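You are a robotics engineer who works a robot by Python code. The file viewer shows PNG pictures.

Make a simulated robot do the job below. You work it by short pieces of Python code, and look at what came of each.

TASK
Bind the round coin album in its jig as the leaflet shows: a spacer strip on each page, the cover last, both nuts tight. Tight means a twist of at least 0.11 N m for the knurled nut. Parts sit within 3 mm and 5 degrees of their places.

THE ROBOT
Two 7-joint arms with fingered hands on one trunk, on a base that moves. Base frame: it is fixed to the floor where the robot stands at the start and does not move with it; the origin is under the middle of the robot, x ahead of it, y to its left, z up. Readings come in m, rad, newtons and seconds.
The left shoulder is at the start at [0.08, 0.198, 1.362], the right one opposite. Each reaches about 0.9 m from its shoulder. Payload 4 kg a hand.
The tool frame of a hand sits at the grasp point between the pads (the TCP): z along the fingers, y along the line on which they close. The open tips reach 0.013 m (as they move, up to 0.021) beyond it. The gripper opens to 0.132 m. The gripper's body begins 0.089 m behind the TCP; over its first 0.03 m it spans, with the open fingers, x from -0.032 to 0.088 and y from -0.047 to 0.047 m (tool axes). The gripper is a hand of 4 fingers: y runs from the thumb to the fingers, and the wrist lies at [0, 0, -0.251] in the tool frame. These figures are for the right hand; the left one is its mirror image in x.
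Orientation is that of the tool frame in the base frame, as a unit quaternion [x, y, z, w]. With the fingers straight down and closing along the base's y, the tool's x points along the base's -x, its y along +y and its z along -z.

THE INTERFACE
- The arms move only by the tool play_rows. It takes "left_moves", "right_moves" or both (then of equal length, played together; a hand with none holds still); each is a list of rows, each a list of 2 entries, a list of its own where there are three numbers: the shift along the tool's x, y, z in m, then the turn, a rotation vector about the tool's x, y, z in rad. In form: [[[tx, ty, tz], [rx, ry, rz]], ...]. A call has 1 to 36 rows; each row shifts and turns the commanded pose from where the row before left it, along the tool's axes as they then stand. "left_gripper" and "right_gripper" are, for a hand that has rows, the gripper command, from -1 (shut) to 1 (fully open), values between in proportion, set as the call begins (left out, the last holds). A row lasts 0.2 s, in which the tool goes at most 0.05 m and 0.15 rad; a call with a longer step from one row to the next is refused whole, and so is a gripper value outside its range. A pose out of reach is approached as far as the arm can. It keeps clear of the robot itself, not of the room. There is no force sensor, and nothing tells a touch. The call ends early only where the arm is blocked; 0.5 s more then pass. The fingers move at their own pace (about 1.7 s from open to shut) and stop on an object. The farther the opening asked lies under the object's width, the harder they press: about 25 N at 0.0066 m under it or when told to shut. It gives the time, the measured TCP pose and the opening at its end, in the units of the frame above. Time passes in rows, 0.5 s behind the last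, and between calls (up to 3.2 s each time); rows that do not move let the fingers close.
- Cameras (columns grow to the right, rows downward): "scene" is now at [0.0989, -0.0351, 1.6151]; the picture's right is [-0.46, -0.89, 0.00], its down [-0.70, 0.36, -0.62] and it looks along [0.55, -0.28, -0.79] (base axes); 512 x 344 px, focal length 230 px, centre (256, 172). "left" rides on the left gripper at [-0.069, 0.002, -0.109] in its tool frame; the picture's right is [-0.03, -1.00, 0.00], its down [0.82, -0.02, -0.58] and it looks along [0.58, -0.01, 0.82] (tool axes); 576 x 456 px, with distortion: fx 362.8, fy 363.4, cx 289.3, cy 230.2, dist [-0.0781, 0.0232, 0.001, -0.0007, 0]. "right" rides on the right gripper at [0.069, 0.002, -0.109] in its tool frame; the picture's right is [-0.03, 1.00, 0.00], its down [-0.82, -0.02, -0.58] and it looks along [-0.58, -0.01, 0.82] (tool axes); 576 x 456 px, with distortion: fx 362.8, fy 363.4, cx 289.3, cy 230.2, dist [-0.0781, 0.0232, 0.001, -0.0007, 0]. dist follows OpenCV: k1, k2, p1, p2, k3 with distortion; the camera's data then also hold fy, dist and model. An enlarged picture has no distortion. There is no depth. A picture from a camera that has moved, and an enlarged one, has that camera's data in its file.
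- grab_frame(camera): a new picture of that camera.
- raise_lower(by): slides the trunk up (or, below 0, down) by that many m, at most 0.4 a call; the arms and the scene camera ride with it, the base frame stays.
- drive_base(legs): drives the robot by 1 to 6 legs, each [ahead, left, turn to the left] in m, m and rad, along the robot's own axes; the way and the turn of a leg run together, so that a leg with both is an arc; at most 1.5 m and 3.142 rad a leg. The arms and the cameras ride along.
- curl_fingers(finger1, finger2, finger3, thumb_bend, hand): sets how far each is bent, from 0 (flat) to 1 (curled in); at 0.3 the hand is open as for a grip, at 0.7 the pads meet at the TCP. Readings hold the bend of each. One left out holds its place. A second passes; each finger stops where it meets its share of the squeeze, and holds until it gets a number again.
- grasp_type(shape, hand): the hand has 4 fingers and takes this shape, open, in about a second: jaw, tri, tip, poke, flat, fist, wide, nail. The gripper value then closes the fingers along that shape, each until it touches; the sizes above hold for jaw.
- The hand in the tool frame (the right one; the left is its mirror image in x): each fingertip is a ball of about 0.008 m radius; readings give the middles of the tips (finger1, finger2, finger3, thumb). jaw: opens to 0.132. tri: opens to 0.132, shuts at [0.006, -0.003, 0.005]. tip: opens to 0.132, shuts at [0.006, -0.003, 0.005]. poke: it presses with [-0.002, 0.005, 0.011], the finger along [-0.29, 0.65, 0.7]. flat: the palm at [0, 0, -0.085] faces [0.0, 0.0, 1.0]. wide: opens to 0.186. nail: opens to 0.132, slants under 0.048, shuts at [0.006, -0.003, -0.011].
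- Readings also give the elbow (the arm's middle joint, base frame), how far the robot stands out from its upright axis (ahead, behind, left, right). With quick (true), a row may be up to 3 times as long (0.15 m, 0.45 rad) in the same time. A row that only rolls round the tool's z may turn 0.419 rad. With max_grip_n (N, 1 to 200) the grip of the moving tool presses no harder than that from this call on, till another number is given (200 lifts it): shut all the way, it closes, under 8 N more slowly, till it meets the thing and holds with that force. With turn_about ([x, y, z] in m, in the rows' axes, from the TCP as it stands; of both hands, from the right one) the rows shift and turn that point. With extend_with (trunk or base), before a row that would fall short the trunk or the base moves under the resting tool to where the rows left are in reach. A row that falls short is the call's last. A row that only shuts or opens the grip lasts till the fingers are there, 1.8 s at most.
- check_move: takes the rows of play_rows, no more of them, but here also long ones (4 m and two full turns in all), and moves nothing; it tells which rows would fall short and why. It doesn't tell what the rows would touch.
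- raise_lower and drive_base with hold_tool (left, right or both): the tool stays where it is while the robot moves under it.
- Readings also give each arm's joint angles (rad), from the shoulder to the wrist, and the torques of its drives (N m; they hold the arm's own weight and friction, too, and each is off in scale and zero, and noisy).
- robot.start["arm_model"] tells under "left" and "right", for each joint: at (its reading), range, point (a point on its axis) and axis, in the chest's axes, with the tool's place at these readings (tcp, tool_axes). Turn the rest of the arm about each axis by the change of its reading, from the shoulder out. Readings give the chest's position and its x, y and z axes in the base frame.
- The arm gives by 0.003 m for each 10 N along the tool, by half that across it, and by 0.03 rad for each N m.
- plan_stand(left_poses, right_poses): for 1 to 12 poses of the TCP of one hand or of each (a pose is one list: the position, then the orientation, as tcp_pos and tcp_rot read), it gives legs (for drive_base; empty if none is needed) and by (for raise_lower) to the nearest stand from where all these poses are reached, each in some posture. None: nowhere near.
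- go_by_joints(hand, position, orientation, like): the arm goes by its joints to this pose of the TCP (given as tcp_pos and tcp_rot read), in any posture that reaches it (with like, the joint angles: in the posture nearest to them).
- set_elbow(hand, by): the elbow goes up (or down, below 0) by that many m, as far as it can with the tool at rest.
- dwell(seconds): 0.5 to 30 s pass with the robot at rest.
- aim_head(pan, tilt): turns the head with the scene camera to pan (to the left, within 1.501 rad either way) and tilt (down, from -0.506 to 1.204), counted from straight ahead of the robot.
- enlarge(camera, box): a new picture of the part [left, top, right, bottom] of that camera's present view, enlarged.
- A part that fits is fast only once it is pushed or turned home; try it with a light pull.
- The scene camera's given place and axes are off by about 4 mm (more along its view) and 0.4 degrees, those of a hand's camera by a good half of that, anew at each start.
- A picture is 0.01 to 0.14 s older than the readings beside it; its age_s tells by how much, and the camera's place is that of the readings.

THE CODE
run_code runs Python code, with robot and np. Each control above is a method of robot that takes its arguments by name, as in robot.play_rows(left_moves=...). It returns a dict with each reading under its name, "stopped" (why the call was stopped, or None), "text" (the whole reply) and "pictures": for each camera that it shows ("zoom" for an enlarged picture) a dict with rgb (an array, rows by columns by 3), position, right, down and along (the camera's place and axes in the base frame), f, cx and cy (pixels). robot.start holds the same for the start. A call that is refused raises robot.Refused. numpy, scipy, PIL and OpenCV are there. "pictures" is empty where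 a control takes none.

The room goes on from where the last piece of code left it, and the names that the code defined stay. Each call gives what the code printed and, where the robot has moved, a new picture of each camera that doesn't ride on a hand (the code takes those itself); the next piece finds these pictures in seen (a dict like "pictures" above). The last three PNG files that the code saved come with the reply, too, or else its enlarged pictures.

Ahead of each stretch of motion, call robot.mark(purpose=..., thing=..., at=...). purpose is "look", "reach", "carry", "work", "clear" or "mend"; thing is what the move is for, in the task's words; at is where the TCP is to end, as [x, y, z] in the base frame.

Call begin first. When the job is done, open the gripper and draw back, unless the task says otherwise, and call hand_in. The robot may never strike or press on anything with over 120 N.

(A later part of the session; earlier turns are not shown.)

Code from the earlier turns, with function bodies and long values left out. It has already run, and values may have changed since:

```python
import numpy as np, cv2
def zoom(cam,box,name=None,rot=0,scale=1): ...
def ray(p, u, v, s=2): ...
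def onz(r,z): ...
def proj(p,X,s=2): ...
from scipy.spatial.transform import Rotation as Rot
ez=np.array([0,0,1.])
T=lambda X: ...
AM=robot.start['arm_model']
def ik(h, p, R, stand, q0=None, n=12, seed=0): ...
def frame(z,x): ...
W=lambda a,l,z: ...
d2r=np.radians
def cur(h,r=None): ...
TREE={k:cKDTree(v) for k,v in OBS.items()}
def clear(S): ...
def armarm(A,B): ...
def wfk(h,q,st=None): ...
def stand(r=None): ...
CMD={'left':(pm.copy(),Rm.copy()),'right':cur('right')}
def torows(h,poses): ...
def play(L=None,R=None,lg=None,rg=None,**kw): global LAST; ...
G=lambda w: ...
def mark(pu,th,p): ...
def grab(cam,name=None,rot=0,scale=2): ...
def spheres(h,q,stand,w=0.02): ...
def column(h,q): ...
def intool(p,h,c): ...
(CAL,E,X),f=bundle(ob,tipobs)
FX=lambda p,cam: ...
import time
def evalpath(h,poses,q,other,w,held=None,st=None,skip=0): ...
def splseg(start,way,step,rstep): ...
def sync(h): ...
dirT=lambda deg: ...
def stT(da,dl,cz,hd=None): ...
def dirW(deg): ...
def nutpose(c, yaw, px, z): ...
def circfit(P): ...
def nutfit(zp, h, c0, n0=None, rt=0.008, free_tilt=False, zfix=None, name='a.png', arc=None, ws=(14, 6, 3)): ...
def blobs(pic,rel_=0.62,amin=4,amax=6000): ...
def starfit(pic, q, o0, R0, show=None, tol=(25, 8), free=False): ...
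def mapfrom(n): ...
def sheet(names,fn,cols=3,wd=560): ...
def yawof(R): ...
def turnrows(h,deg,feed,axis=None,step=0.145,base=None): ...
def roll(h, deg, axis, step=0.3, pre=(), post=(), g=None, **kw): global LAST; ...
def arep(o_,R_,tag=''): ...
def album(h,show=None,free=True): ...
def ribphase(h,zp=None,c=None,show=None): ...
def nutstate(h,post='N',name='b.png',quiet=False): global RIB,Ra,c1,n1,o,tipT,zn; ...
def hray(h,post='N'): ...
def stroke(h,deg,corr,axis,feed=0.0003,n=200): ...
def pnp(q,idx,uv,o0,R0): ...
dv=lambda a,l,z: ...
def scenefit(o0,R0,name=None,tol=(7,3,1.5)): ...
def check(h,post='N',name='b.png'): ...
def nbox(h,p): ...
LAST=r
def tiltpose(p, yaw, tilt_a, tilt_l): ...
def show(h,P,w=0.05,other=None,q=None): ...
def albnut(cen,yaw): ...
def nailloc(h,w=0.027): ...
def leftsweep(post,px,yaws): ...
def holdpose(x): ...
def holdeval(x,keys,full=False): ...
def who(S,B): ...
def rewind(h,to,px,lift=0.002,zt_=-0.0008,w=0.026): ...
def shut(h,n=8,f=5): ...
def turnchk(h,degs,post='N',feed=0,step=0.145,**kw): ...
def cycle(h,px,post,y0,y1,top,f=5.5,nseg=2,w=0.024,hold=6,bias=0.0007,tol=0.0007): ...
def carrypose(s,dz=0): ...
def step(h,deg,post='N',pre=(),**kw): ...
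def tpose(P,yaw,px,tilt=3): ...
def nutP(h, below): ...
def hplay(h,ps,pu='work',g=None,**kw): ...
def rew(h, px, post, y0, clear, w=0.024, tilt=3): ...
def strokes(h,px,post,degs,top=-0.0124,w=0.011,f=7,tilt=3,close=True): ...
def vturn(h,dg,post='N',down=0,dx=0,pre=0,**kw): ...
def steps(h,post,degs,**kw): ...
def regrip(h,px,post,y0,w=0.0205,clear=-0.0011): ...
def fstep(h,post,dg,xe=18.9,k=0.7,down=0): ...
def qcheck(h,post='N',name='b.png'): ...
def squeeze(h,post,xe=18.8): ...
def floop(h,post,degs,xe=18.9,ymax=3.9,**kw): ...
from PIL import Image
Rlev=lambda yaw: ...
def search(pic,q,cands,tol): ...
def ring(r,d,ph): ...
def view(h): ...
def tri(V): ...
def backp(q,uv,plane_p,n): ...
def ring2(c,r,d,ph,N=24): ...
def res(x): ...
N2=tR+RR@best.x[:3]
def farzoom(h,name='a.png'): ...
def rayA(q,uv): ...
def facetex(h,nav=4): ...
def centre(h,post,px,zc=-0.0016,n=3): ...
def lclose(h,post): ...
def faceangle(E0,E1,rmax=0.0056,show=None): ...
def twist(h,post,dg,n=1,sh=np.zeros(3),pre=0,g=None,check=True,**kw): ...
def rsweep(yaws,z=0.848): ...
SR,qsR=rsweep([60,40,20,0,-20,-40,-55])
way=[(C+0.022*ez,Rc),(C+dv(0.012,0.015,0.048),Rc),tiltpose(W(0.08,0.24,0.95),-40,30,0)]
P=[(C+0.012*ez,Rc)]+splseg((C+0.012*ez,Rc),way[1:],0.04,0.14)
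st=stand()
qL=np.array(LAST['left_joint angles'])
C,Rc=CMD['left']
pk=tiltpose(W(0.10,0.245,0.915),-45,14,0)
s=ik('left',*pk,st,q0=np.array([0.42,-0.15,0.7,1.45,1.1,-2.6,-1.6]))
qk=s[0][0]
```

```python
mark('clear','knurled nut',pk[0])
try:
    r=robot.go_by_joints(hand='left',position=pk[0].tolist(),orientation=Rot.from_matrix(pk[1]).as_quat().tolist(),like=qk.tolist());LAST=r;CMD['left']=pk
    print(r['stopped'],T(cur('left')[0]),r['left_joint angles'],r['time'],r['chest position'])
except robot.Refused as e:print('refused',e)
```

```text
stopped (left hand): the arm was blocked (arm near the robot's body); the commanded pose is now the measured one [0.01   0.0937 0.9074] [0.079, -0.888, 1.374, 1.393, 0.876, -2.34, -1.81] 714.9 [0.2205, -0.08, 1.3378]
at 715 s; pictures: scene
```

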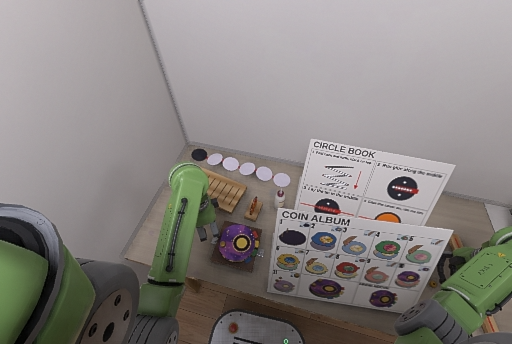

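```python
CMD['left']=cur('left');CMD['left']=sync('left');st=stand();qL=np.array(LAST['left_joint angles']);C,Rc=CMD['left'];print(column('left',qL),LAST['left_elbow'])
s=[x for x in ik('left',C,Rc,st,n=60) if x[0][5]<0];s.sort(key=lambda x:x[0][2])
for q,pts in s[::max(1,len(s)//7)]:
    way=[tiltpose(W(0.075,0.13,0.912),-52,10,0),pk];P=splseg(CMD['left'],way,0.04,0.14);w_,q1_=evalpath('left',P,q,None,0.03)
    print(np.round(q,2),'col',column('left',q),'elbow z',round(pts[3][2],3),{k:round(float(v),3) for k,v in w_.items() if v<0.05},np.round(q1_,2))
```

```text
14 rms 0.8857859193395241 d [ 1.3 -0.3 -1.7] [-0.1   0.1  -0.01]
0.002 [0.3306, 0.0911, 1.1006]
[ 0.09 -0.52  0.79  1.81  1.25 -2.81 -1.44] col 0.006 elbow z 1.04 {'wall': 0.044, 'col': 0.008, 'q6': 0.023} [ 0.49 -0.05  0.43  1.75  1.09 -2.47 -1.89]
[ 0.09 -0.55  0.85  1.77  1.2  -2.75 -1.49] col 0.005 elbow z 1.045 {'wall': 0.044, 'col': 0.005, 'q6': 0.031} [ 0.49 -0.1   0.52  1.68  1.07 -2.44 -1.92]
[ 0.09 -0.61  0.94  1.71  1.13 -2.67 -1.56] col 0.004 elbow z 1.053 {'wall': 0.044, 'col': 0.003, 'q6': 0.043} [ 0.49 -0.17  0.66  1.59  1.03 -2.38 -1.96]
[ 0.09 -0.62  0.96  1.69  1.12 -2.65 -1.57] col 0.004 elbow z 1.055 {'wall': 0.044, 'col': 0.002, 'q6': 0.045} [ 0.49 -0.18  0.68  1.57  1.02 -2.37 -1.97]
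[ 0.09 -0.63  0.97  1.69  1.11 -2.64 -1.58] col 0.004 elbow z 1.056 {'wall': 0.044, 'col': 0.002, 'q6': 0.046} [ 0.49 -0.19  0.7   1.56  1.01 -2.36 -1.97]
[ 0.09 -0.67  1.02  1.65  1.07 -2.6  -1.62] col 0.004 elbow z 1.061 {'wall': 0.044, 'col': -0.0} [ 0.49 -0.23  0.77  1.51  0.99 -2.33 -2.  ]
[ 0.09 -0.7   1.09  1.6   1.03 -2.55 -1.66] col 0.003 elbow z 1.067 {'wall': 0.044, 'col': -0.003} [ 0.49 -0.27  0.85  1.45  0.96 -2.29 -2.03]
[ 0.09 -0.73  1.13  1.57  1.   -2.51 -1.69] col 0.003 elbow z 1.072 {'wall': 0.044, 'col': -0.006} [ 0.49 -0.3   0.91  1.41  0.95 -2.27 -2.05]
[ 0.09 -0.82  1.27  1.47  0.93 -2.41 -1.77] col 0.002 elbow z 1.088 {'wall': 0.044, 'col': -0.014} [ 0.49 -0.38  1.07  1.28  0.89 -2.18 -2.1 ]
[ 0.09 -0.94  1.45  1.33  0.83 -2.27 -1.86] col 0.001 elbow z 1.111 {'wall': 0.044, 'col': -0.023} [ 0.49 -0.49  1.27  1.11  0.83 -2.07 -2.18]
[ 0.09 -0.97  1.49  1.31  0.82 -2.25 -1.88] col 0.001 elbow z 1.115 {'wall': 0.044, 'col': -0.024} [ 0.49 -0.5   1.31  1.08  0.81 -2.05 -2.19]
[ 0.09 -1.01  1.55  1.26  0.79 -2.21 -1.9 ] col 0.0 elbow z 1.123 {'wall': 0.044, 'col': -0.027} [ 0.49 -0.53  1.37  1.02  0.79 -2.02 -2.21]
[ 0.09 -1.08  1.66  1.17  0.74 -2.13 -1.95] col -0.0 elbow z 1.138 {'wall': 0.044, 'col': -0.031} [ 0.49 -0.58  1.48  0.91  0.76 -1.95 -2.25]
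at 715 s; pictures: scene
```

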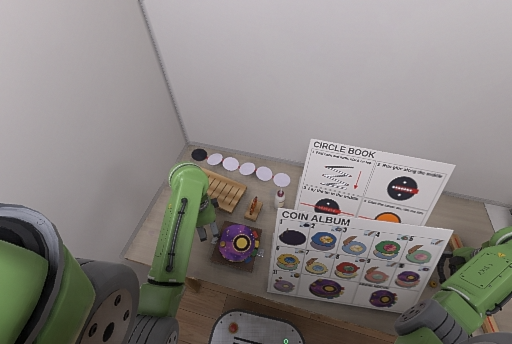

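```python
for a1,a2,l2,z2,ta in [(0.14,0.16,0.26,0.90,0),(0.16,0.20,0.27,0.90,0),(0.16,0.24,0.28,0.89,0),(0.16,0.2,0.26,0.88,-10),(0.14,0.15,0.25,0.88,-15)]:
    pk=tiltpose(W(a2,l2,z2),-70,ta,0)
    P=splseg(CMD['left'],[tiltpose(W(0.07,0.10,0.908),-56,0,0),tiltpose(W(a1,0.14,0.905),-60,ta/2,0),pk],0.04,0.14);w_,q1_=evalpath('left',P[1:],qL,None,0.03);w2,_=evalpath('left',P[-1:],q1_,SR,0.03)
    print((a1,a2,l2,z2,ta),len(P),{k:round(float(v),3) for k,v in w_.items() if v<0.05},'end',round(w2['arms'],3),w2['col'],np.round(q1_,2),robot.check_move(left_moves=torows('left',P))['text'][:60])
```

```text
(0.14, 0.16, 0.26, 0.9, 0) 7 {'wall': 0.013, 'col': 0.006} end 0.039 0.053 [ 0.39  0.07  0.96  0.77  0.82 -2.27 -2.41] every row is in reach
left fingertips at the last pose, as n
(0.16, 0.2, 0.27, 0.9, 0) 8 {'wall': 0.004, 'col': 0.006} end 0.037 0.06 [ 0.37  0.29  0.81  0.65  0.76 -2.18 -2.45] every row is in reach
left fingertips at the last pose, as n
(0.16, 0.24, 0.28, 0.89, 0) 9 {'wall': -0.005, 'col': 0.006} end 0.038 0.068 [ 0.36  0.55  0.57  0.52  0.67 -2.02 -2.53] every row is in reach
left fingertips at the last pose, as n
(0.16, 0.2, 0.26, 0.88, -10) 8 {'wall': 0.013, 'rack': 0.038, 'col': 0.006} end 0.029 0.067 [ 0.32  0.53  0.6   0.48  0.72 -2.21 -2.39] every row is in reach
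left fingertips at the last pose, as n
(0.14, 0.15, 0.25, 0.88, -15) 7 {'wall': 0.023, 'rack': 0.035, 'col': 0.006} end 0.024 0.061 [ 0.33  0.32  0.79  0.52  0.82 -2.41 -2.28] every row is in reach
left fingertips at the last pose, as n
at 715 s; pictures: scene
```

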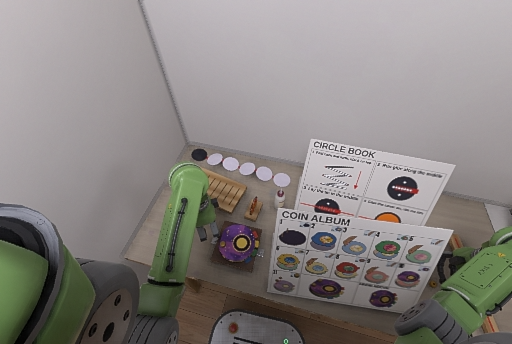

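```python
for a1,a2,l2,z2,ta,tl_ in [(0.13,0.14,0.265,0.90,0,0),(0.13,0.13,0.26,0.90,0,-5),(0.13,0.15,0.26,0.90,5,-8)]:
    pk=tiltpose(W(a2,l2,z2),-15,ta,tl_)
    P=splseg(CMD['left'],[tiltpose(W(0.07,0.10,0.908),-50,0,0),tiltpose(W(a1,0.14,0.905),-40,ta/2,0),pk],0.04,0.14);w_,q1_=evalpath('left',P[1:],qL,None,0.03);w2,_=evalpath('left',P[-1:],q1_,SR,0.03)
    print((a1,a2,l2,z2,ta),len(P),{k:round(float(v),3) for k,v in w_.items() if v<0.05},'end',round(w2['arms'],3),w2['col'],np.round(q1_,2),robot.check_move(left_moves=torows('left',P))['text'][:60])
show('left',P,0.03)
```

```text
(0.13, 0.14, 0.265, 0.9, 0) 7 {'wall': 0.036, 'col': 0.005} end 0.046 0.043 [ 0.42 -0.05  1.15  0.67  0.78 -2.21 -1.51] every row is in reach
left fingertips at the last pose, as n
(0.13, 0.13, 0.26, 0.9, 0) 7 {'wall': 0.028, 'col': 0.005} end 0.058 0.041 [ 0.46 -0.06  1.18  0.63  0.89 -2.25 -1.51] every row is in reach
left fingertips at the last pose, as n
(0.13, 0.15, 0.26, 0.9, 5) 7 {'wall': 0.016, 'col': 0.005} end 0.064 0.046 [ 0.48 -0.03  1.14  0.64  0.93 -2.17 -1.56] every row is in reach
left fingertips at the last pose, as n
[0.0495 0.0958 0.9076] [ 0.07 -0.72  1.4   1.18  0.89 -2.37 -1.71] {'col': 0.005}
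[0.0862 0.1062 0.9078] [ 0.09 -0.54  1.37  1.03  0.88 -2.35 -1.66] {'col': 0.005}
[0.1179 0.1273 0.906 ] [ 0.13 -0.4   1.3   0.94  0.84 -2.29 -1.66] {'col': 0.006}
[0.141  0.1574 0.9038] [ 0.2  -0.28  1.24  0.87  0.82 -2.23 -1.65] {'col': 0.013}
[0.1509 0.1909 0.9022] [ 0.3  -0.19  1.2   0.79  0.85 -2.21 -1.62] {'col': 0.023}
[0.1523 0.2246 0.901 ] [ 0.39 -0.11  1.17  0.72  0.89 -2.19 -1.59] {'col': 0.034}
[0.15 0.26 0.9 ] [ 0.48 -0.03  1.13  0.65  0.93 -2.18 -1.56] {'wall': 0.016}
at 715 s; pictures: scene
```

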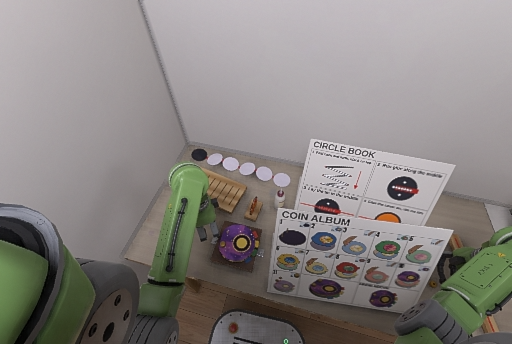

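```python
pk=tiltpose(W(0.135,0.262,0.90),-15,0,-2)
P=splseg(CMD['left'],[tiltpose(W(0.07,0.086,0.910),-50,0,0),tiltpose(W(0.145,0.115,0.908),-42,0,0),tiltpose(W(0.16,0.19,0.903),-28,0,0),pk],0.04,0.14)
q_=show('left',P,0.03)
mark('clear','knurled nut',P[-1][0]);r=play(L=P)
```

```text
[0.0478 0.0872 0.9089] [ 0.05 -0.74  1.41  1.2   0.89 -2.37 -1.69] {'col': 0.008}
[0.0849 0.087  0.9103] [ 0.03 -0.56  1.4   1.02  0.89 -2.37 -1.61] {'col': 0.01}
[0.1206 0.0968 0.9096] [ 0.05 -0.38  1.33  0.89  0.87 -2.34 -1.6 ] {'col': 0.012}
[0.1488 0.1202 0.9076] [ 0.1  -0.23  1.25  0.79  0.84 -2.3  -1.59] {'col': 0.022}
[0.1606 0.1551 0.9051] [ 0.17 -0.14  1.2   0.74  0.81 -2.26 -1.57] {'col': 0.031}
[0.1597 0.1921 0.9029] [ 0.25 -0.09  1.17  0.71  0.8  -2.24 -1.55] {'col': 0.037}
[0.1498 0.2279 0.9013] [ 0.34 -0.07  1.16  0.68  0.81 -2.24 -1.53] {'col': 0.04}
[0.135 0.262 0.9  ] [ 0.43 -0.06  1.16  0.67  0.83 -2.23 -1.51] {'wall': 0.038, 'col': 0.041}
left T [0.1352 0.2645 0.899 ] err mm [ 1.   2.3 -1. ] deg [-0.12  0.2  -0.09] w 0.0244 q [0.429, -0.063, 1.164, 0.651, 0.813, -2.208, -1.524]
t 717.1 chest [0.2219, -0.0792, 1.343]
at 717 s; pictures: scene
```

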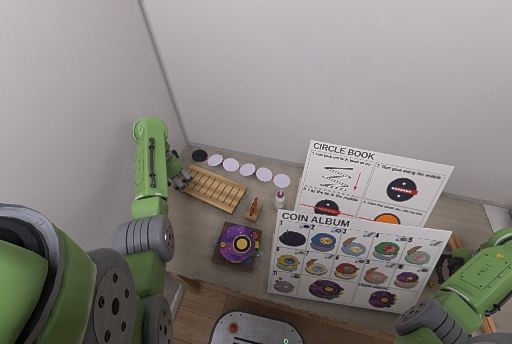

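```python
z=zoom('scene',[400,210,512,344],'s.png',0,2);q=FX(z,'scene');print(np.asarray(z['rgb']).shape)
pr=grab('right','a.png')
```

```text
(344, 512, 3)
at 717 s; pictures: s.png, a.png
```

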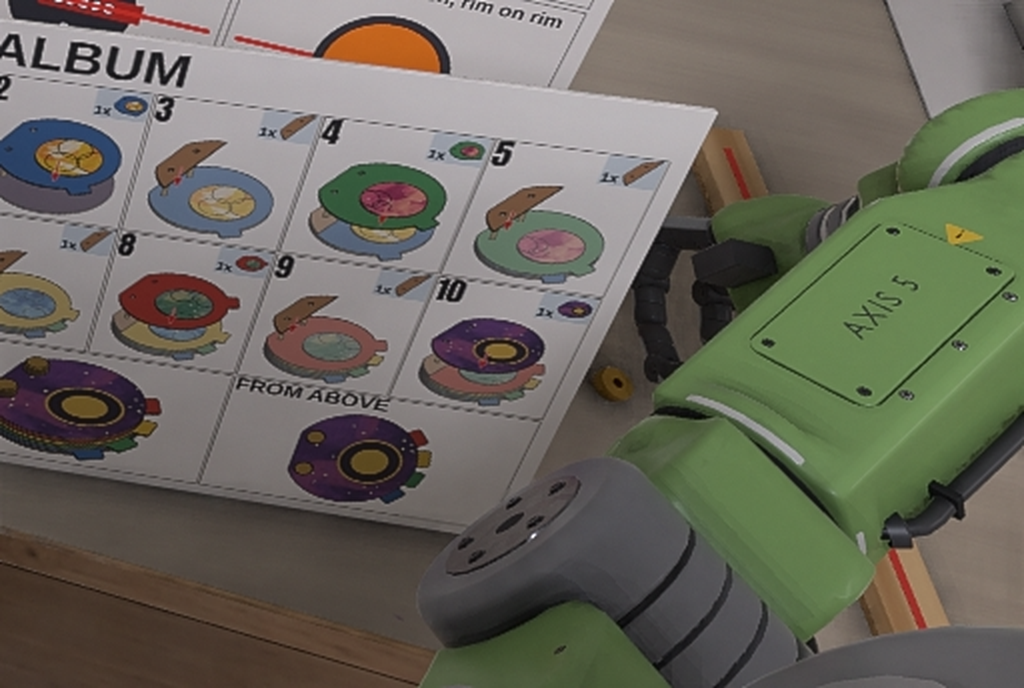

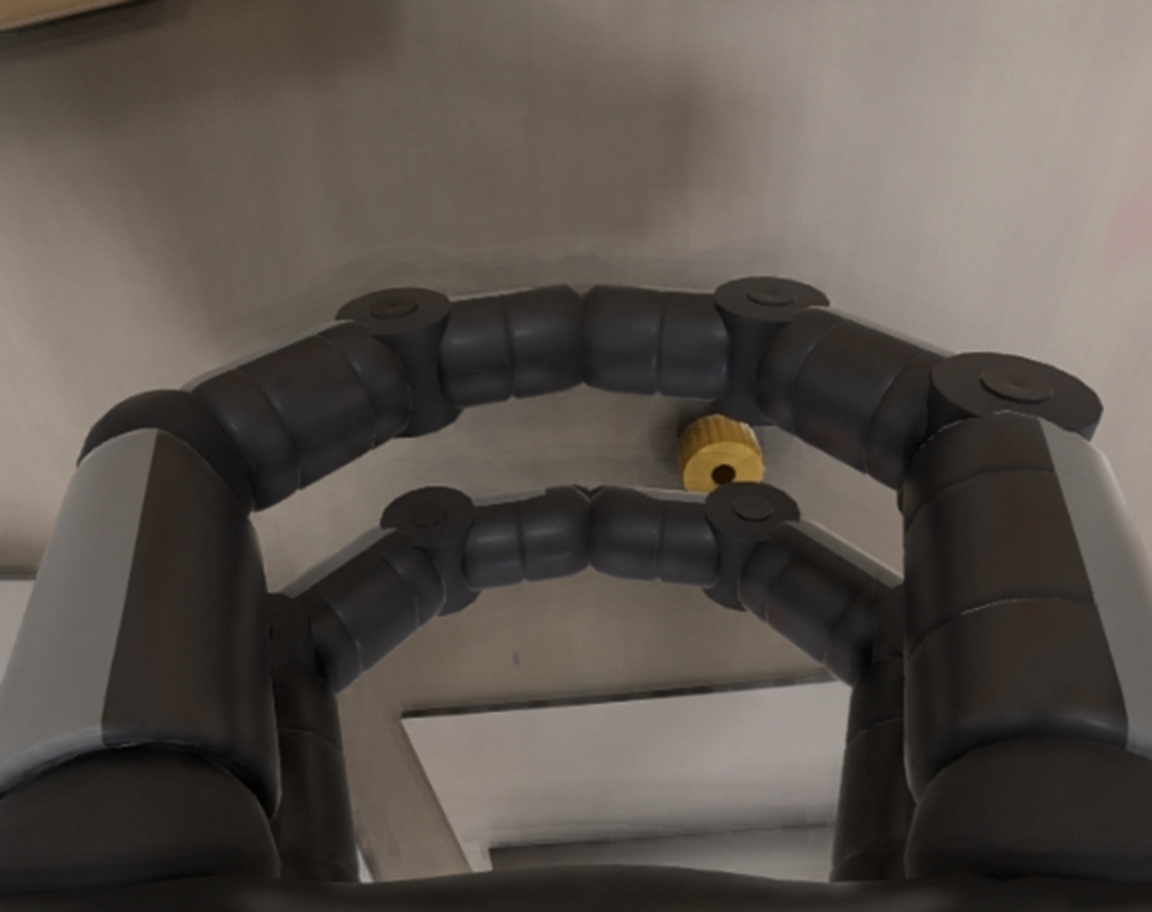

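```python
for nm,uv,zz in [('bar far L',(704,135),0.815),('bar far R',(741,129),0.815),('bar near L top',(893,630),0.815),('bar near L bot',(875,632),0.80),('bar near R',(948,622),0.815),('edge',(0,532),0.8),('edge',(430,648),0.8),('leaf bottom R',(480,535),0.8),('nut',(617,383),0.8117)]:
    print(nm,T(onz(ray(q,*uv),zz)))
qr=FX(pr,'right')
for nm,uv in [('base corner',(403,717)),('base edge',(830,682)),('base',(470,860)),('bar',(0,52)),('bar',(190,2)),('thing',(30,580))]:print(nm,T(onz(ray(qr,*uv),0.802)))
```

```text
bar far L [ 0.2139 -0.7087  0.815 ]
bar far R [ 0.2248 -0.7343  0.815 ]
bar near L top [-0.0637 -0.7404  0.815 ]
bar near L bot [-0.0637 -0.7423  0.8   ]
bar near R [-0.0524 -0.7706  0.815 ]
edge [-0.1344 -0.2692  0.8   ]
edge [-0.1314 -0.5031  0.8   ]
leaf bottom R [-0.0684 -0.5368  0.8   ]
nut [ 0.0332 -0.6219  0.8117]
base corner [ 0.1229 -0.525   0.802 ]
base edge [-0.0063 -0.5378  0.802 ]
base [ 0.113  -0.4327  0.802 ]
bar [ 0.1621 -0.7077  0.802 ]
bar [ 0.1271 -0.7131  0.802 ]
thing [ 0.2146 -0.5851  0.802 ]
at 717 s; pictures: none, as the robot has not moved
```

```python
from scipy.spatial import cKDTree
TREE['bar']=cKDTree(np.array([W(a,-0.7404+(a+0.0637)*0.1142-w,z) for a in np.arange(-0.13,0.225,0.004) for w in (0,0.015,0.03) for z in (0.805,0.817)]))
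TREE['leafbase']=cKDTree(np.array([W(a,-0.5378+(a+0.0063)*0.099+w,0.803) for a in np.arange(-0.07,0.124,0.004) for w in (0,0.02,0.04)]))
st=stand();NC=np.array([-0.018,0,-0.0085])
def fpose(P,yaw,tilt,c=NC):
    R=frame(-ez,dirW(yaw))@Rot.from_rotvec([0,d2r(tilt),0]).as_matrix();return P-R@c,R
def rshow(Ps,q=None,thr=0.04,w=0.027):
    q=np.array(LAST['right_joint angles']) if q is None else q;L_=nailloc('right',w)
    for p,R in Ps:
        s=ik('right',p,R,st,q0=q)
        if not s:print(T(p),'no ik');continue
        q=s[0][0];S=np.vstack([spheres('right',q,st,0.03)[:30],np.c_[p+L_[:,:3]@R.T,L_[:,3]]]);print(T(p),np.round(q,2),{k:v for k,v in clear(S).items() if v<thr},column('right',q))
    return q
print(T(fpose(W(0,0,0),0,70)[1]@np.array([0,0,-0.25])+W(0,0,0)))
for a in (0.035,-0.04):
    print(a);rshow([fpose(W(0.035,-0.623,0.83),y,3) for y in (-90,-60,-30,0)]+[fpose(W(0.035,-0.623,0.806),0,3)]+[fpose(W(a,-0.63,0.811),0,t) for t in (3,15,30,45,60,73)])
```

```text
[-0.2349  0.      0.0855]
0.035
[ 0.035  -0.6414  0.8225] [ 0.83 -0.17  0.85  1.01  2.42  2.04 -1.48] {'leaf': 0.038, 'table': 0.024} 0.023
[ 0.0442 -0.639   0.8225] [ 0.83 -0.18  0.89  0.97  2.47  2.   -1.97] {'table': 0.024} 0.021
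[ 0.051  -0.6322  0.8225] [ 0.82 -0.2   0.95  0.92  2.51  1.97 -2.47] {'table': 0.024} 0.018
[ 0.0534 -0.623   0.8225] [ 0.82 -0.22  1.    0.87  2.53  1.97 -2.98] {'leaf': 0.037, 'table': 0.024} 0.014
[ 0.0534 -0.623   0.7985] [ 0.82 -0.19  0.94  0.85  2.57  1.89 -2.94] {'leaf': 0.035, 'table': 0.0, 'leafbase': 0.037} 0.019
[ 0.0534 -0.63    0.8035] [ 0.83 -0.18  0.94  0.84  2.57  1.9  -2.96] {'table': 0.005} 0.021
[ 0.0546 -0.63    0.8074] [ 0.92 -0.31  0.94  0.99  2.8   1.76 -2.99] {'table': 0.005} 0.003
[ 0.0548 -0.63    0.8126] no ik
[ 0.0537 -0.63    0.8177] no ik
[ 0.0514 -0.63    0.8223] no ik
[ 0.0484 -0.63    0.8257] no ik
-0.04
[ 0.035  -0.6414  0.8225] [ 0.83 -0.17  0.85  1.01  2.42  2.04 -1.48] {'leaf': 0.038, 'table': 0.024} 0.023
[ 0.0442 -0.639   0.8225] [ 0.83 -0.18  0.89  0.97  2.47  2.   -1.97] {'table': 0.024} 0.021
[ 0.051  -0.6322  0.8225] [ 0.82 -0.2   0.95  0.92  2.51  1.97 -2.47] {'table': 0.024} 0.018
[ 0.0534 -0.623   0.8225] [ 0.82 -0.22  1.    0.87  2.53  1.97 -2.98] {'leaf': 0.037, 'table': 0.024} 0.014
[ 0.0534 -0.623   0.7985] [ 0.82 -0.19  0.94  0.85  2.57  1.89 -2.94] {'leaf': 0.035, 'table': 0.0, 'leafbase': 0.037} 0.019
[-0.0216 -0.63    0.8035] [ 0.97 -0.54  1.53  0.43  2.68  1.66 -3.  ] {'leaf': 0.02, 'table': 0.005, 'leafbase': 0.038} -0.02
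[-0.0204 -0.63    0.8074] no ik
[-0.0202 -0.63    0.8126] no ik
[-0.0213 -0.63    0.8177] no ik
[-0.0236 -0.63    0.8223] no ik
[-0.0266 -0.63    0.8257] no ik
at 717 s; pictures: none, as the robot has not moved
```

```python
import warnings;warnings.filterwarnings('ignore')
rgR=np.array(AM['right']['range']);LN=nailloc('right',0.027)
def flipeval(a,l,y,q0,tilts=(0,18,36,55,73)):
    q=q0;w={}
    for t in tilts:
        p,R=fpose(W(a,l,0.811),y,t);s=ik('right',p,R,st,q0=q)
        if not s:return None
        q=s[0][0];S=np.vstack([spheres('right',q,st,0.03)[:30],np.c_[p+LN[:,:3]@R.T,LN[:,3]]]);d=clear(S);d.pop('table');d['col']=column('right',q)+0.005;d['lim']=float(np.minimum(q-rgR[:,0],rgR[:,1]-q)[4:].min()*0.1);d['sing']=abs(q[5])*0.08;d['arms']=armarm(S,SLp)
        d['armtab']=float((S[:30,2]-S[:30,3]).min()-0.8)
        for k,v in d.items():w[k]=min(w.get(k,9),v)
    return w,q
SLp=spheres('left',np.array(LAST['left_joint angles']),st,0.03)
out=[];t0=time.time();qn=np.array(LAST['right_joint angles'])
for a in (-0.07,-0.03,0.03,0.08,0.14):
    for l in (-0.60,-0.63,-0.66):
        for y in (-60,-45,-30,-15,0,-270,-300,-240):
            q0=qn.copy();q0[6]=-1.5-d2r(y+90);r_=flipeval(a,l,y,q0)
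            if r_:out.append((min(r_[0].values()),a,l,y,min(r_[0],key=r_[0].get),np.round(r_[1],2)))
for o_ in sorted(out,key=lambda x:-x[0])[:8]:print(o_)
out=[]
for a in (-0.08,-0.04,0.0,0.05):
    for l in (0.12,0.15,0.18,0.21):
        for y in (-15,0,15,30,45,60):
            q0=qsR[3].copy();q0[6]=-1.37-d2r(y);r_=flipeval(a,l,y,q0)
            if r_:out.append((min(r_[0].values()),a,l,y,min(r_[0],key=r_[0].get),np.round(r_[1],2)))
for o_ in sorted(out,key=lambda x:-x[0])[:8]:print(o_)
print(time.time()-t0)
```

```text
(-0.016999999999999998, -0.07, -0.6, -300, 'col', array([1.46, 0.69, 0.03, 0.2 , 2.74, 2.67, 1.04]))
(-0.031, 0.03, -0.66, -60, 'leaf', array([ 0.68, -0.36,  0.09,  1.57,  1.59,  0.46, -0.13]))
(-0.035, -0.03, -0.66, -60, 'col', array([ 0.89, -0.34, -0.2 ,  1.82,  1.56,  0.22, -0.05]))
(-0.038, 0.08, -0.63, -45, 'leaf', array([ 0.7 , -0.22, -0.15,  1.7 ,  1.9 ,  0.16, -0.37]))
(-0.039, 0.03, -0.6, -60, 'leaf', array([ 0.42, -0.49,  0.2 ,  1.57,  1.47,  0.74, -0.08]))
(-0.041, 0.08, -0.6, -45, 'leaf', array([ 0.58, -0.3 , -0.09,  1.7 ,  1.67,  0.28, -0.17]))
(-0.042, 0.03, -0.63, -60, 'leaf', array([ 0.56, -0.43,  0.15,  1.57,  1.52,  0.59, -0.1 ]))
(-0.043, 0.14, -0.66, -60, 'leaf', array([ 0.47, -0.12,  0.18,  1.26,  1.55,  0.7 , -0.16]))
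(-0.008, 0.0, 0.12, 15, 'jig', array([-1.43,  0.17,  0.21,  0.86,  1.37,  1.35, -0.14]))
(-0.008, 0.05, 0.12, 15, 'jig', array([-1.31,  0.21,  0.16,  0.85,  1.39,  1.21, -0.1 ]))
(-0.01, 0.05, 0.12, 0, 'jig', array([-1.35,  0.59,  0.01,  0.44,  1.31,  1.52,  0.04]))
(-0.014, 0.0, 0.12, 30, 'jig', array([-1.35, -0.01,  0.18,  1.13,  1.47,  0.98, -0.16]))
(-0.015, 0.0, 0.12, 0, 'arms', array([-1.46,  0.51,  0.07,  0.48,  1.31,  1.64, -0.03]))
(-0.015, 0.0, 0.12, 45, 'jig', array([-1.21, -0.07,  0.07,  1.33,  1.62,  0.53, -0.19]))
(-0.015, 0.05, 0.12, 30, 'jig', array([-1.21,  0.05,  0.14,  1.11,  1.49,  0.82, -0.13]))
(-0.016, 0.0, 0.15, 30, 'arms', array([-1.36,  0.11,  0.15,  1.02,  1.45,  0.99, -0.12]))
10.104602575302124
at 717 s; pictures: none, as the robot has not moved
```

```python
st0=stand();out=[];t0=time.time()
for d_ in (0.1,0.15,0.2,0.25):
  for s_ in (0,0.1,0.2):
    sh=dv(-d_,-s_,0);st=(st0[0]+sh[0],st0[1]+sh[1],st0[2],st0[3]);SLp=spheres('left',np.array(LAST['left_joint angles']),st,0.03)
    best=[]
    for a,l in ((0.035,-0.623),(0.035,-0.645),(-0.035,-0.64),(-0.035,-0.66)):
        for y in (-30,-20,-10,0):
            q0=qn.copy();q0[6]=-1.5-d2r(y+90)+0.5;r_=flipeval(a,l,y,q0)
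            if r_:best.append((round(min(r_[0].values()),3),a,l,y,min(r_[0],key=r_[0].get),np.round(r_[1],2)))
    print(d_,s_,sorted(best,key=lambda x:-x[0])[:2])
st=st0;print(time.time()-t0,LAST['stands out'],LAST['robot x, y, heading'])
```

```text
0.1 0 []
0.1 0.1 [(-0.019, 0.035, -0.623, -30, 'col', array([ 0.41, -0.26, -0.16,  1.72,  1.79,  0.18, -0.26]))]
0.1 0.2 [(0.0, 0.035, -0.645, -30, 'col', array([ 0.03, -0.45,  0.15,  1.58,  1.51,  0.6 , -0.09])), (-0.001, 0.035, -0.623, -20, 'col', array([ 0.1 , -0.38, -0.08,  1.74,  1.56,  0.32, -0.07]))]
0.15 0 []
0.15 0.1 [(0.0, 0.035, -0.645, -30, 'col', array([ 0.42, -0.14, -0.08,  1.55,  1.96,  0.18, -0.44])), (-0.015, 0.035, -0.623, -30, 'leaf', array([ 0.34, -0.19, -0.03,  1.55,  1.79,  0.26, -0.29]))]
0.15 0.2 [(0.006, 0.035, -0.645, -30, 'leaf', array([ 0.03, -0.32,  0.17,  1.45,  1.56,  0.6 , -0.15])), (0.002, 0.035, -0.645, -20, 'col', array([ 0.19, -0.24, -0.07,  1.63,  1.78,  0.24, -0.27]))]
0.2 0 []
0.2 0.1 [(0.006, 0.035, -0.645, -30, 'leaf', array([ 0.36, -0.02, -0.05,  1.4 ,  1.84,  0.24, -0.33])), (-0.009, -0.035, -0.64, -30, 'col', array([ 0.43, -0.18, -0.11,  1.62,  1.95,  0.17, -0.42]))]
0.2 0.2 [(0.016, 0.035, -0.645, -20, 'lim', array([ 0.16, -0.12, -0.02,  1.48,  1.8 ,  0.27, -0.31])), (0.007, -0.035, -0.64, -30, 'col', array([ 0.01, -0.37,  0.18,  1.5 ,  1.54,  0.63, -0.13]))]
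0.25 0 []
0.25 0.1 [(0.014, -0.035, -0.64, -30, 'col', array([ 0.37, -0.08, -0.04,  1.46,  1.86,  0.24, -0.35])), (0.008, -0.035, -0.66, -30, 'lim', array([ 0.43, -0.04, -0.08,  1.46,  2.  ,  0.17, -0.48]))]
0.25 0.2 [(0.016, 0.035, -0.645, -20, 'lim', array([ 0.14,  0.04, -0.04,  1.33,  1.75,  0.29, -0.26])), (0.016, -0.035, -0.64, -30, 'leaf', array([ 0.01, -0.23,  0.18,  1.37,  1.57,  0.62, -0.16]))]
11.432312250137329 [0.556, 0.275, 0.458, 0.623] [0.2176, -0.0736, -0.286]
at 717 s; pictures: none, as the robot has not moved
```

```python
Image.fromarray(np.asarray(robot.start['pictures']['scene']['rgb']).astype(np.uint8)).resize((1024,688)).save('a.png')
for d_ in (0.2,0.25):
  for s_ in (0.24,0.28,0.32):
    sh=dv(-d_,-s_,0);st=(st0[0]+sh[0],st0[1]+sh[1],st0[2],st0[3]);SLp=spheres('left',np.array(LAST['left_joint angles']),st,0.03)
    best=[]
    for a,l in ((0.035,-0.623),(0.035,-0.635)):
        for y in (-15,-10,-5,0):
            q0=qn.copy();q0[4]=1.7;q0[6]=-1.5-d2r(y+90)+0.8;r_=flipeval(a,l,y,q0)
            if r_:best.append((round(min(r_[0].values()),3),a,l,y,min(r_[0],key=r_[0].get),np.round(r_[1],2)))
    print(d_,s_,sorted(best,key=lambda x:-x[0])[:2],{k:v for k,v in clear(SLp).items() if v<0.06})
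st=st0
```

```text
0.2 0.24 [(0.018, 0.035, -0.635, -15, 'lim', array([ 0.05, -0.13, -0.05,  1.52,  1.78,  0.3 , -0.29])), (0.008, 0.035, -0.623, -15, 'leaf', array([ 0.01, -0.14, -0.03,  1.5 ,  1.73,  0.34, -0.25]))] {'jig': 0.038}
0.2 0.28 [(0.02, 0.035, -0.635, -15, 'leaf', array([-0.1 , -0.15,  0.01,  1.47,  1.66,  0.46, -0.21])), (0.018, 0.035, -0.635, -10, 'lim', array([-0.03, -0.13, -0.07,  1.53,  1.79,  0.28, -0.3 ]))] {'leaf': 0.052, 'jig': 0.054}
0.2 0.32 [(0.026, 0.035, -0.635, -10, 'lim', array([-0.17, -0.14, -0.01,  1.48,  1.67,  0.44, -0.22])), (0.02, 0.035, -0.623, -5, 'lim', array([-0.15, -0.13, -0.07,  1.53,  1.75,  0.32, -0.27]))] {'leaf': 0.018}
0.25 0.24 [(0.018, 0.035, -0.635, -15, 'lim', array([ 0.05,  0.04, -0.09,  1.38,  1.76,  0.3 , -0.27])), (0.009, 0.035, -0.623, -10, 'lim', array([ 0.07,  0.05, -0.14,  1.42,  1.96,  0.18, -0.44]))] {}
0.25 0.28 [(0.02, 0.035, -0.635, -15, 'leaf', array([-0.07,  0.02, -0.03,  1.34,  1.66,  0.43, -0.21])), (0.017, 0.035, -0.635, -10, 'lim', array([-0.02,  0.03, -0.1 ,  1.4 ,  1.8 ,  0.27, -0.3 ]))] {}
0.25 0.32 [(0.024, 0.035, -0.635, -10, 'lim', array([-0.14,  0.03, -0.05,  1.36,  1.68,  0.41, -0.22])), (0.02, 0.035, -0.635, -15, 'leaf', array([-0.19,  0.03, -0.  ,  1.3 ,  1.6 ,  0.56, -0.18]))] {'leaf': 0.049}
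at 717 s; pictures: a.png
```

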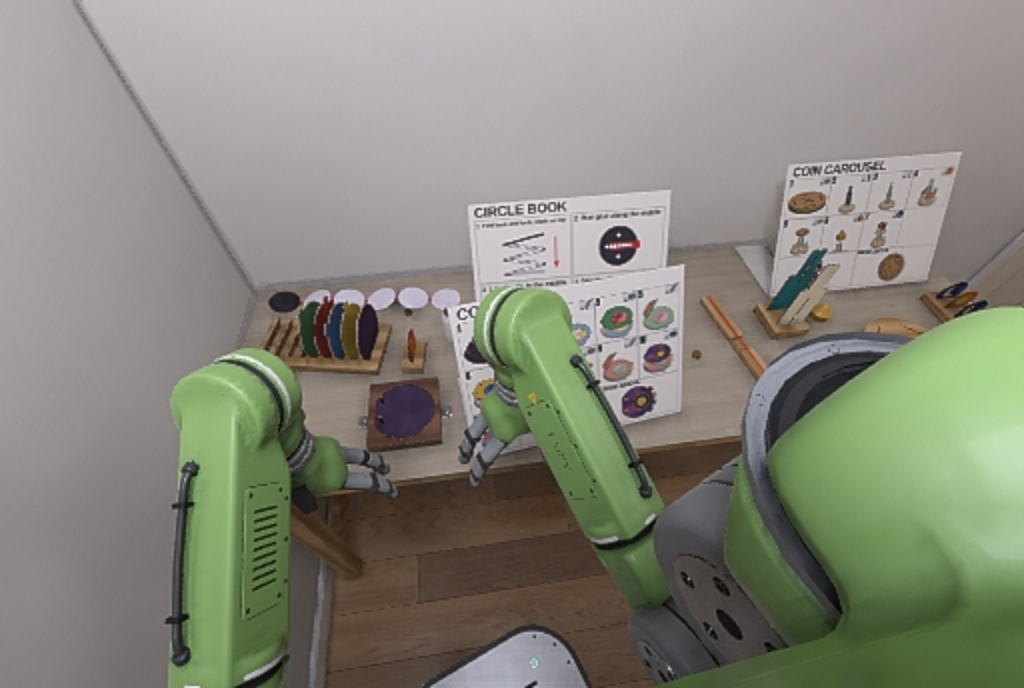

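```python
d_,s_=0.22,0.29;sh=dv(-d_,-s_,0)
q=qn.copy();Cr,Rr_=CMD['right']
for u in np.linspace(0,1,6):
    st=(st0[0]+sh[0]*u,st0[1]+sh[1]*u,st0[2],st0[3]);q=rshow([(Cr,Rr_)],q);S=spheres('left',np.array(LAST['left_joint angles']),st,0.03);print('     left',{k:v for k,v in clear(S).items() if v<0.06})
q=rshow([fpose(W(0.035,-0.623,0.83),y,3) for y in (-70,-40,-10)]+[fpose(W(0.035,-0.623,0.806),-10,3)]+[fpose(W(0.035,-0.635,0.811),-10,t) for t in (3,12,24,36,48,60,67,73)],q)
st=st0
```

```text
[ 0.0645 -0.6495  0.8282] [ 0.82 -0.01  0.8   0.89  2.44  2.07 -1.47] {'table': 0.031} 0.049
     left {'wall': 0.038}
[ 0.0645 -0.6495  0.8282] [ 0.66 -0.02  0.79  0.92  2.43  2.08 -1.32] {'table': 0.031} 0.047
     left {}
[ 0.0645 -0.6495  0.8282] [ 0.5   0.03  0.75  0.91  2.44  2.08 -1.16] {'table': 0.031} 0.051
     left {}
[ 0.0645 -0.6495  0.8282] [ 0.35  0.13  0.68  0.86  2.45  2.05 -0.99] {'table': 0.031} 0.054
     left {'jig': 0.039}
[ 0.0645 -0.6495  0.8282] [ 0.21  0.28  0.57  0.77  2.49  1.99 -0.82] {'table': 0.031} 0.059
     left {'jig': 0.034}
[ 0.0645 -0.6495  0.8282] [ 0.09  0.51  0.41  0.63  2.54  1.87 -0.64] {'table': 0.031} 0.065
     left {'leaf': 0.053}
[ 0.0413 -0.6403  0.8225] [ 0.05  0.34  0.53  0.71  2.48  1.91 -0.97] {'leaf': 0.038, 'table': 0.025} 0.06
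[ 0.0491 -0.6348  0.8225] [ 0.05  0.34  0.56  0.66  2.52  1.85 -1.46] {'table': 0.024} 0.06
[ 0.0531 -0.6262  0.8225] [ 0.04  0.34  0.6   0.61  2.56  1.81 -1.96] {'leaf': 0.038, 'table': 0.024} 0.06
[ 0.0531 -0.6262  0.7985] [ 0.04  0.38  0.52  0.59  2.6   1.72 -1.92] {'leaf': 0.037, 'table': 0.001, 'leafbase': 0.038} 0.061
[ 0.0531 -0.6382  0.8035] [ 0.07  0.37  0.54  0.59  2.6   1.74 -1.95] {'table': 0.005, 'bar': 0.031} 0.061
[ 0.0541 -0.6384  0.8064] [ 0.05  0.17  0.63  0.77  2.62  1.64 -1.89] {'table': 0.005, 'bar': 0.034} 0.055
[ 0.0546 -0.6385  0.8106] [ 0.04 -0.03  0.67  0.98  2.65  1.43 -1.78] {'table': 0.005, 'bar': 0.037} 0.047
[ 0.0543 -0.6384  0.8147] [ 0.01 -0.17  0.64  1.13  2.68  1.16 -1.64] {'leaf': 0.036, 'table': 0.005} 0.03
[ 0.0531 -0.6382  0.8187] [-0.01 -0.26  0.57  1.23  2.66  0.85 -1.45] {'leaf': 0.033, 'table': 0.005} 0.022
[ 0.0511 -0.6378  0.8223] [-0.03 -0.28  0.45  1.27  2.49  0.54 -1.11] {'leaf': 0.031, 'table': 0.005, 'leafbase': 0.038} 0.021
[ 0.0496 -0.6376  0.8242] [-0.05 -0.24  0.31  1.32  2.2   0.38 -0.75] {'leaf': 0.029, 'table': 0.004, 'leafbase': 0.035} 0.025
[ 0.0482 -0.6373  0.8257] [-0.06 -0.13  0.07  1.4   1.74  0.32 -0.25] {'leaf': 0.028, 'table': 0.002, 'leafbase': 0.033} 0.035
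at 717 s; pictures: none, as the robot has not moved
```

```python
mark('mend','knurled nut',CMD['right'][0])
r=robot.drive_base(legs=[[-0.22,-0.29,0.0]],hold_tool='right');LAST=r;print(r['stopped'],r['time'],r['robot x, y, heading'],T(np.array(r['chest position'])),T(cur('right')[0]),T(cur('left')[0]),r['right_joint angles'])
```

```text
None 724.8 [-0.0723, -0.3003, -0.271] [-0.5481 -0.4453  1.3439] [ 0.0697 -0.6442  0.8273] [-0.0753 -0.0357  0.9003] [0.075, 0.422, 0.463, 0.702, 2.517, 1.929, -0.653]
at 725 s; pictures: scene
```

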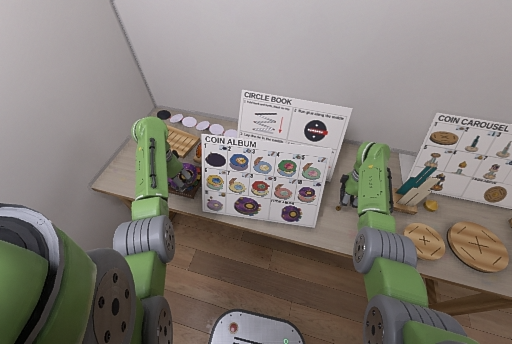

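```python
CMD['right']=cur('right');CMD['left']=cur('left');CMD['right']=sync('right');st=stand()
def findnut(h,P,rt,name='a.png',half=48,ws=(40,16,6,3),**kw):
    t,R=cur(h);pic=grab(h);q=intool(pic,h,CAL[h]);c0=R.T@(P-t);u=proj(q,c0,1)[0]
    z=zoom(h,[int(u[0]-half),int(u[1]-half*0.79),int(u[0]+half),int(u[1]+half*0.79)]);c,n=nutfit(z,h,c0,rt=rt,name=name,ws=ws,**kw);print(T(t+R@c));return c,z
pic=grab('right','b.png');c,z=findnut('right',N2,0.00855)
```

```text
16 rms 0.8812515620876857 d [-0.  -0.6  0. ] [0.09 0.07 0.04]
top [-22.94  34.71  15.94] r 8.55 tilt deg [-0. -0.] inl 0.72
[ 0.0347 -0.6217  0.8114]
at 725 s; pictures: scene, b.png, a.png
```

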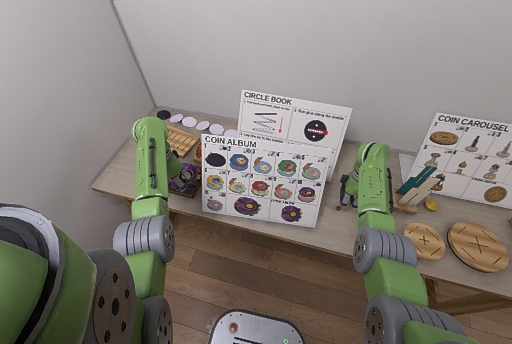

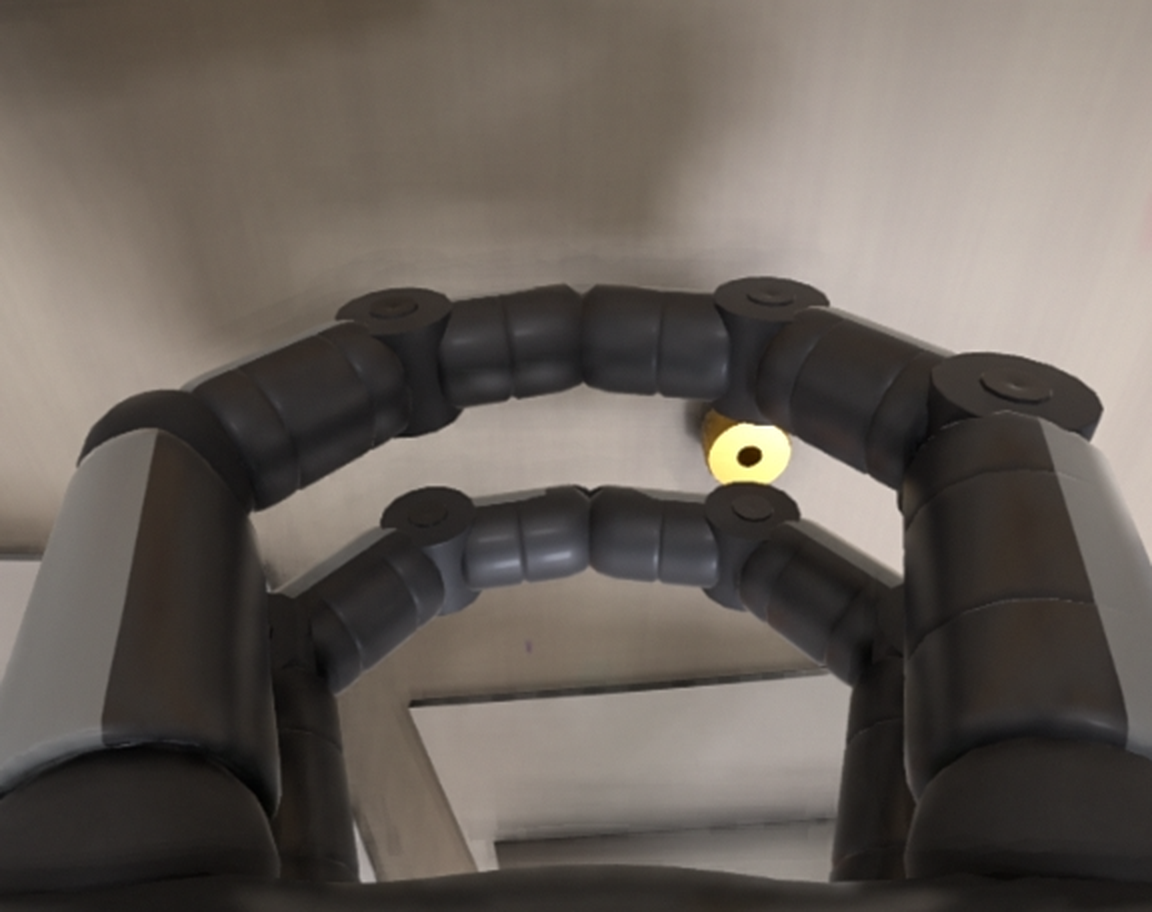

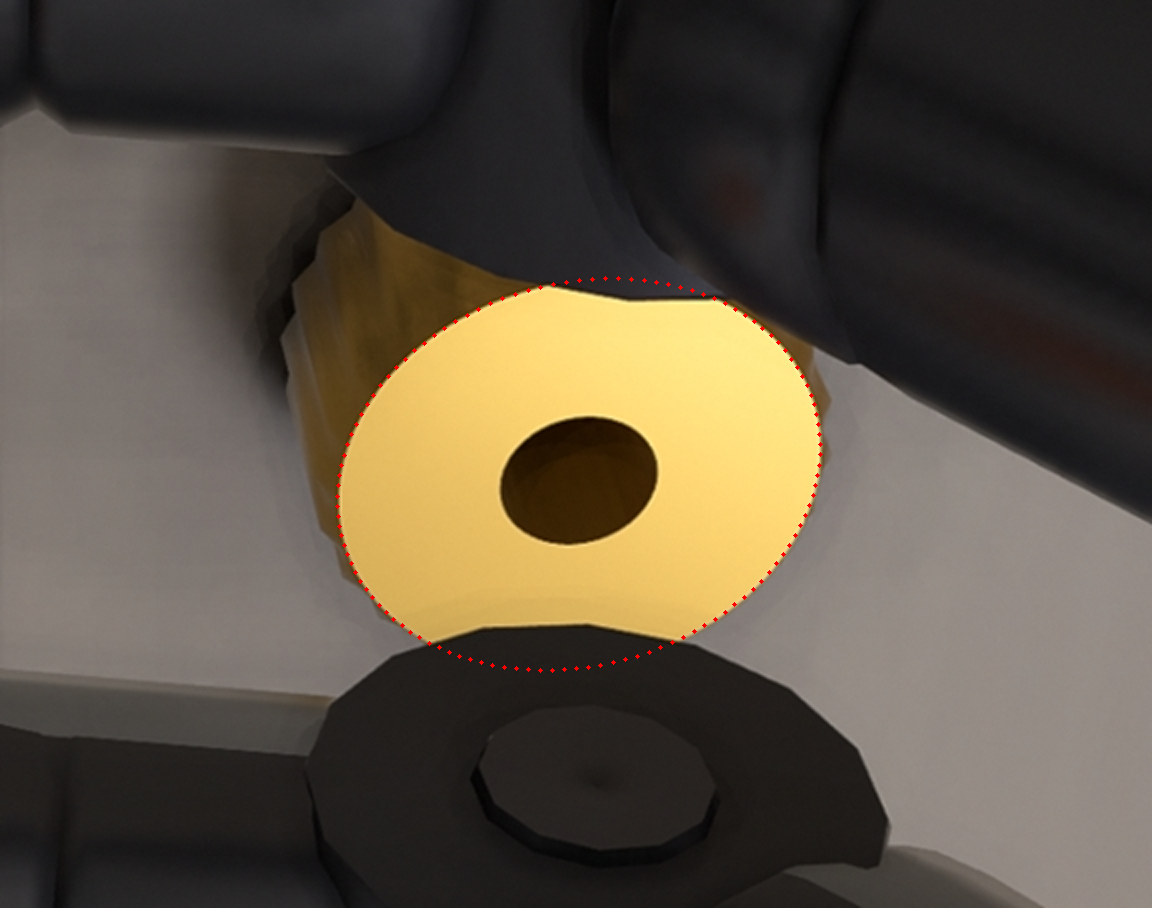

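```python
Nf=W(0.0347,-0.6217,0.8114);YF=-15
hov=fpose(Nf,YF,1.5,np.array([-0.018,0,0.002]))
P=splseg(CMD['right'],[fpose(Nf+dv(0.012,-0.004,0),-52,1,np.array([-0.018,0,0.012])),hov],0.04,0.14);rshow(P,thr=0.03)
mark('reach','knurled nut',P[-1][0]);r=play(R=P,rg=G(0.028),max_grip_n=200)
c,z=findnut('right',Nf,0.00855);print(LAST['right_fingertips'])
```

```text
[ 0.0672 -0.6441  0.8269] [ 0.07  0.39  0.48  0.71  2.51  1.93 -0.78] {} 0.061
[ 0.0645 -0.6434  0.8264] [ 0.07  0.37  0.51  0.71  2.51  1.93 -0.91] {'table': 0.029} 0.061
[ 0.0619 -0.6425  0.8258] [ 0.07  0.35  0.53  0.71  2.51  1.93 -1.03] {'table': 0.028} 0.06
[ 0.0597 -0.6413  0.8249] [ 0.06  0.34  0.55  0.71  2.51  1.92 -1.16] {'table': 0.027} 0.06
[ 0.0577 -0.6397  0.8237] [ 0.06  0.32  0.56  0.7   2.51  1.92 -1.28] {'table': 0.026} 0.059
[ 0.0561 -0.6377  0.8222] [ 0.05  0.3   0.58  0.7   2.51  1.91 -1.4 ] {'table': 0.024} 0.059
[ 0.0548 -0.6352  0.8204] [ 0.05  0.29  0.59  0.7   2.52  1.9  -1.52] {'table': 0.023} 0.058
[ 0.0537 -0.6324  0.8183] [ 0.05  0.28  0.6   0.69  2.53  1.89 -1.64] {'table': 0.021} 0.058
[ 0.0528 -0.6294  0.8161] [ 0.04  0.27  0.61  0.68  2.53  1.88 -1.76] {'table': 0.019} 0.058
[ 0.052  -0.6263  0.8139] [ 0.04  0.27  0.62  0.68  2.54  1.86 -1.88] {'table': 0.017} 0.058
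right T [ 0.0515 -0.6265  0.8158] err mm [-0.6 -0.   1.9] deg [0.14 0.14 0.03] w 0.0263 q [0.038, 0.274, 0.62, 0.675, 2.538, 1.876, -1.885]
t 727.3 chest [-0.067, -0.2991, 1.3432]
top [-17.85   1.26   3.65] r 8.55 tilt deg [-0. -0.] inl 1.0
[ 0.034  -0.6232  0.8117]
[[0.0184, 0.0212, -0.0109], [-0.0179, 0.0213, -0.0106], [-0.0189, -0.0214, -0.0111], [0.0189, -0.0226, -0.0111]]
at 727 s; pictures: scene, a.png
```

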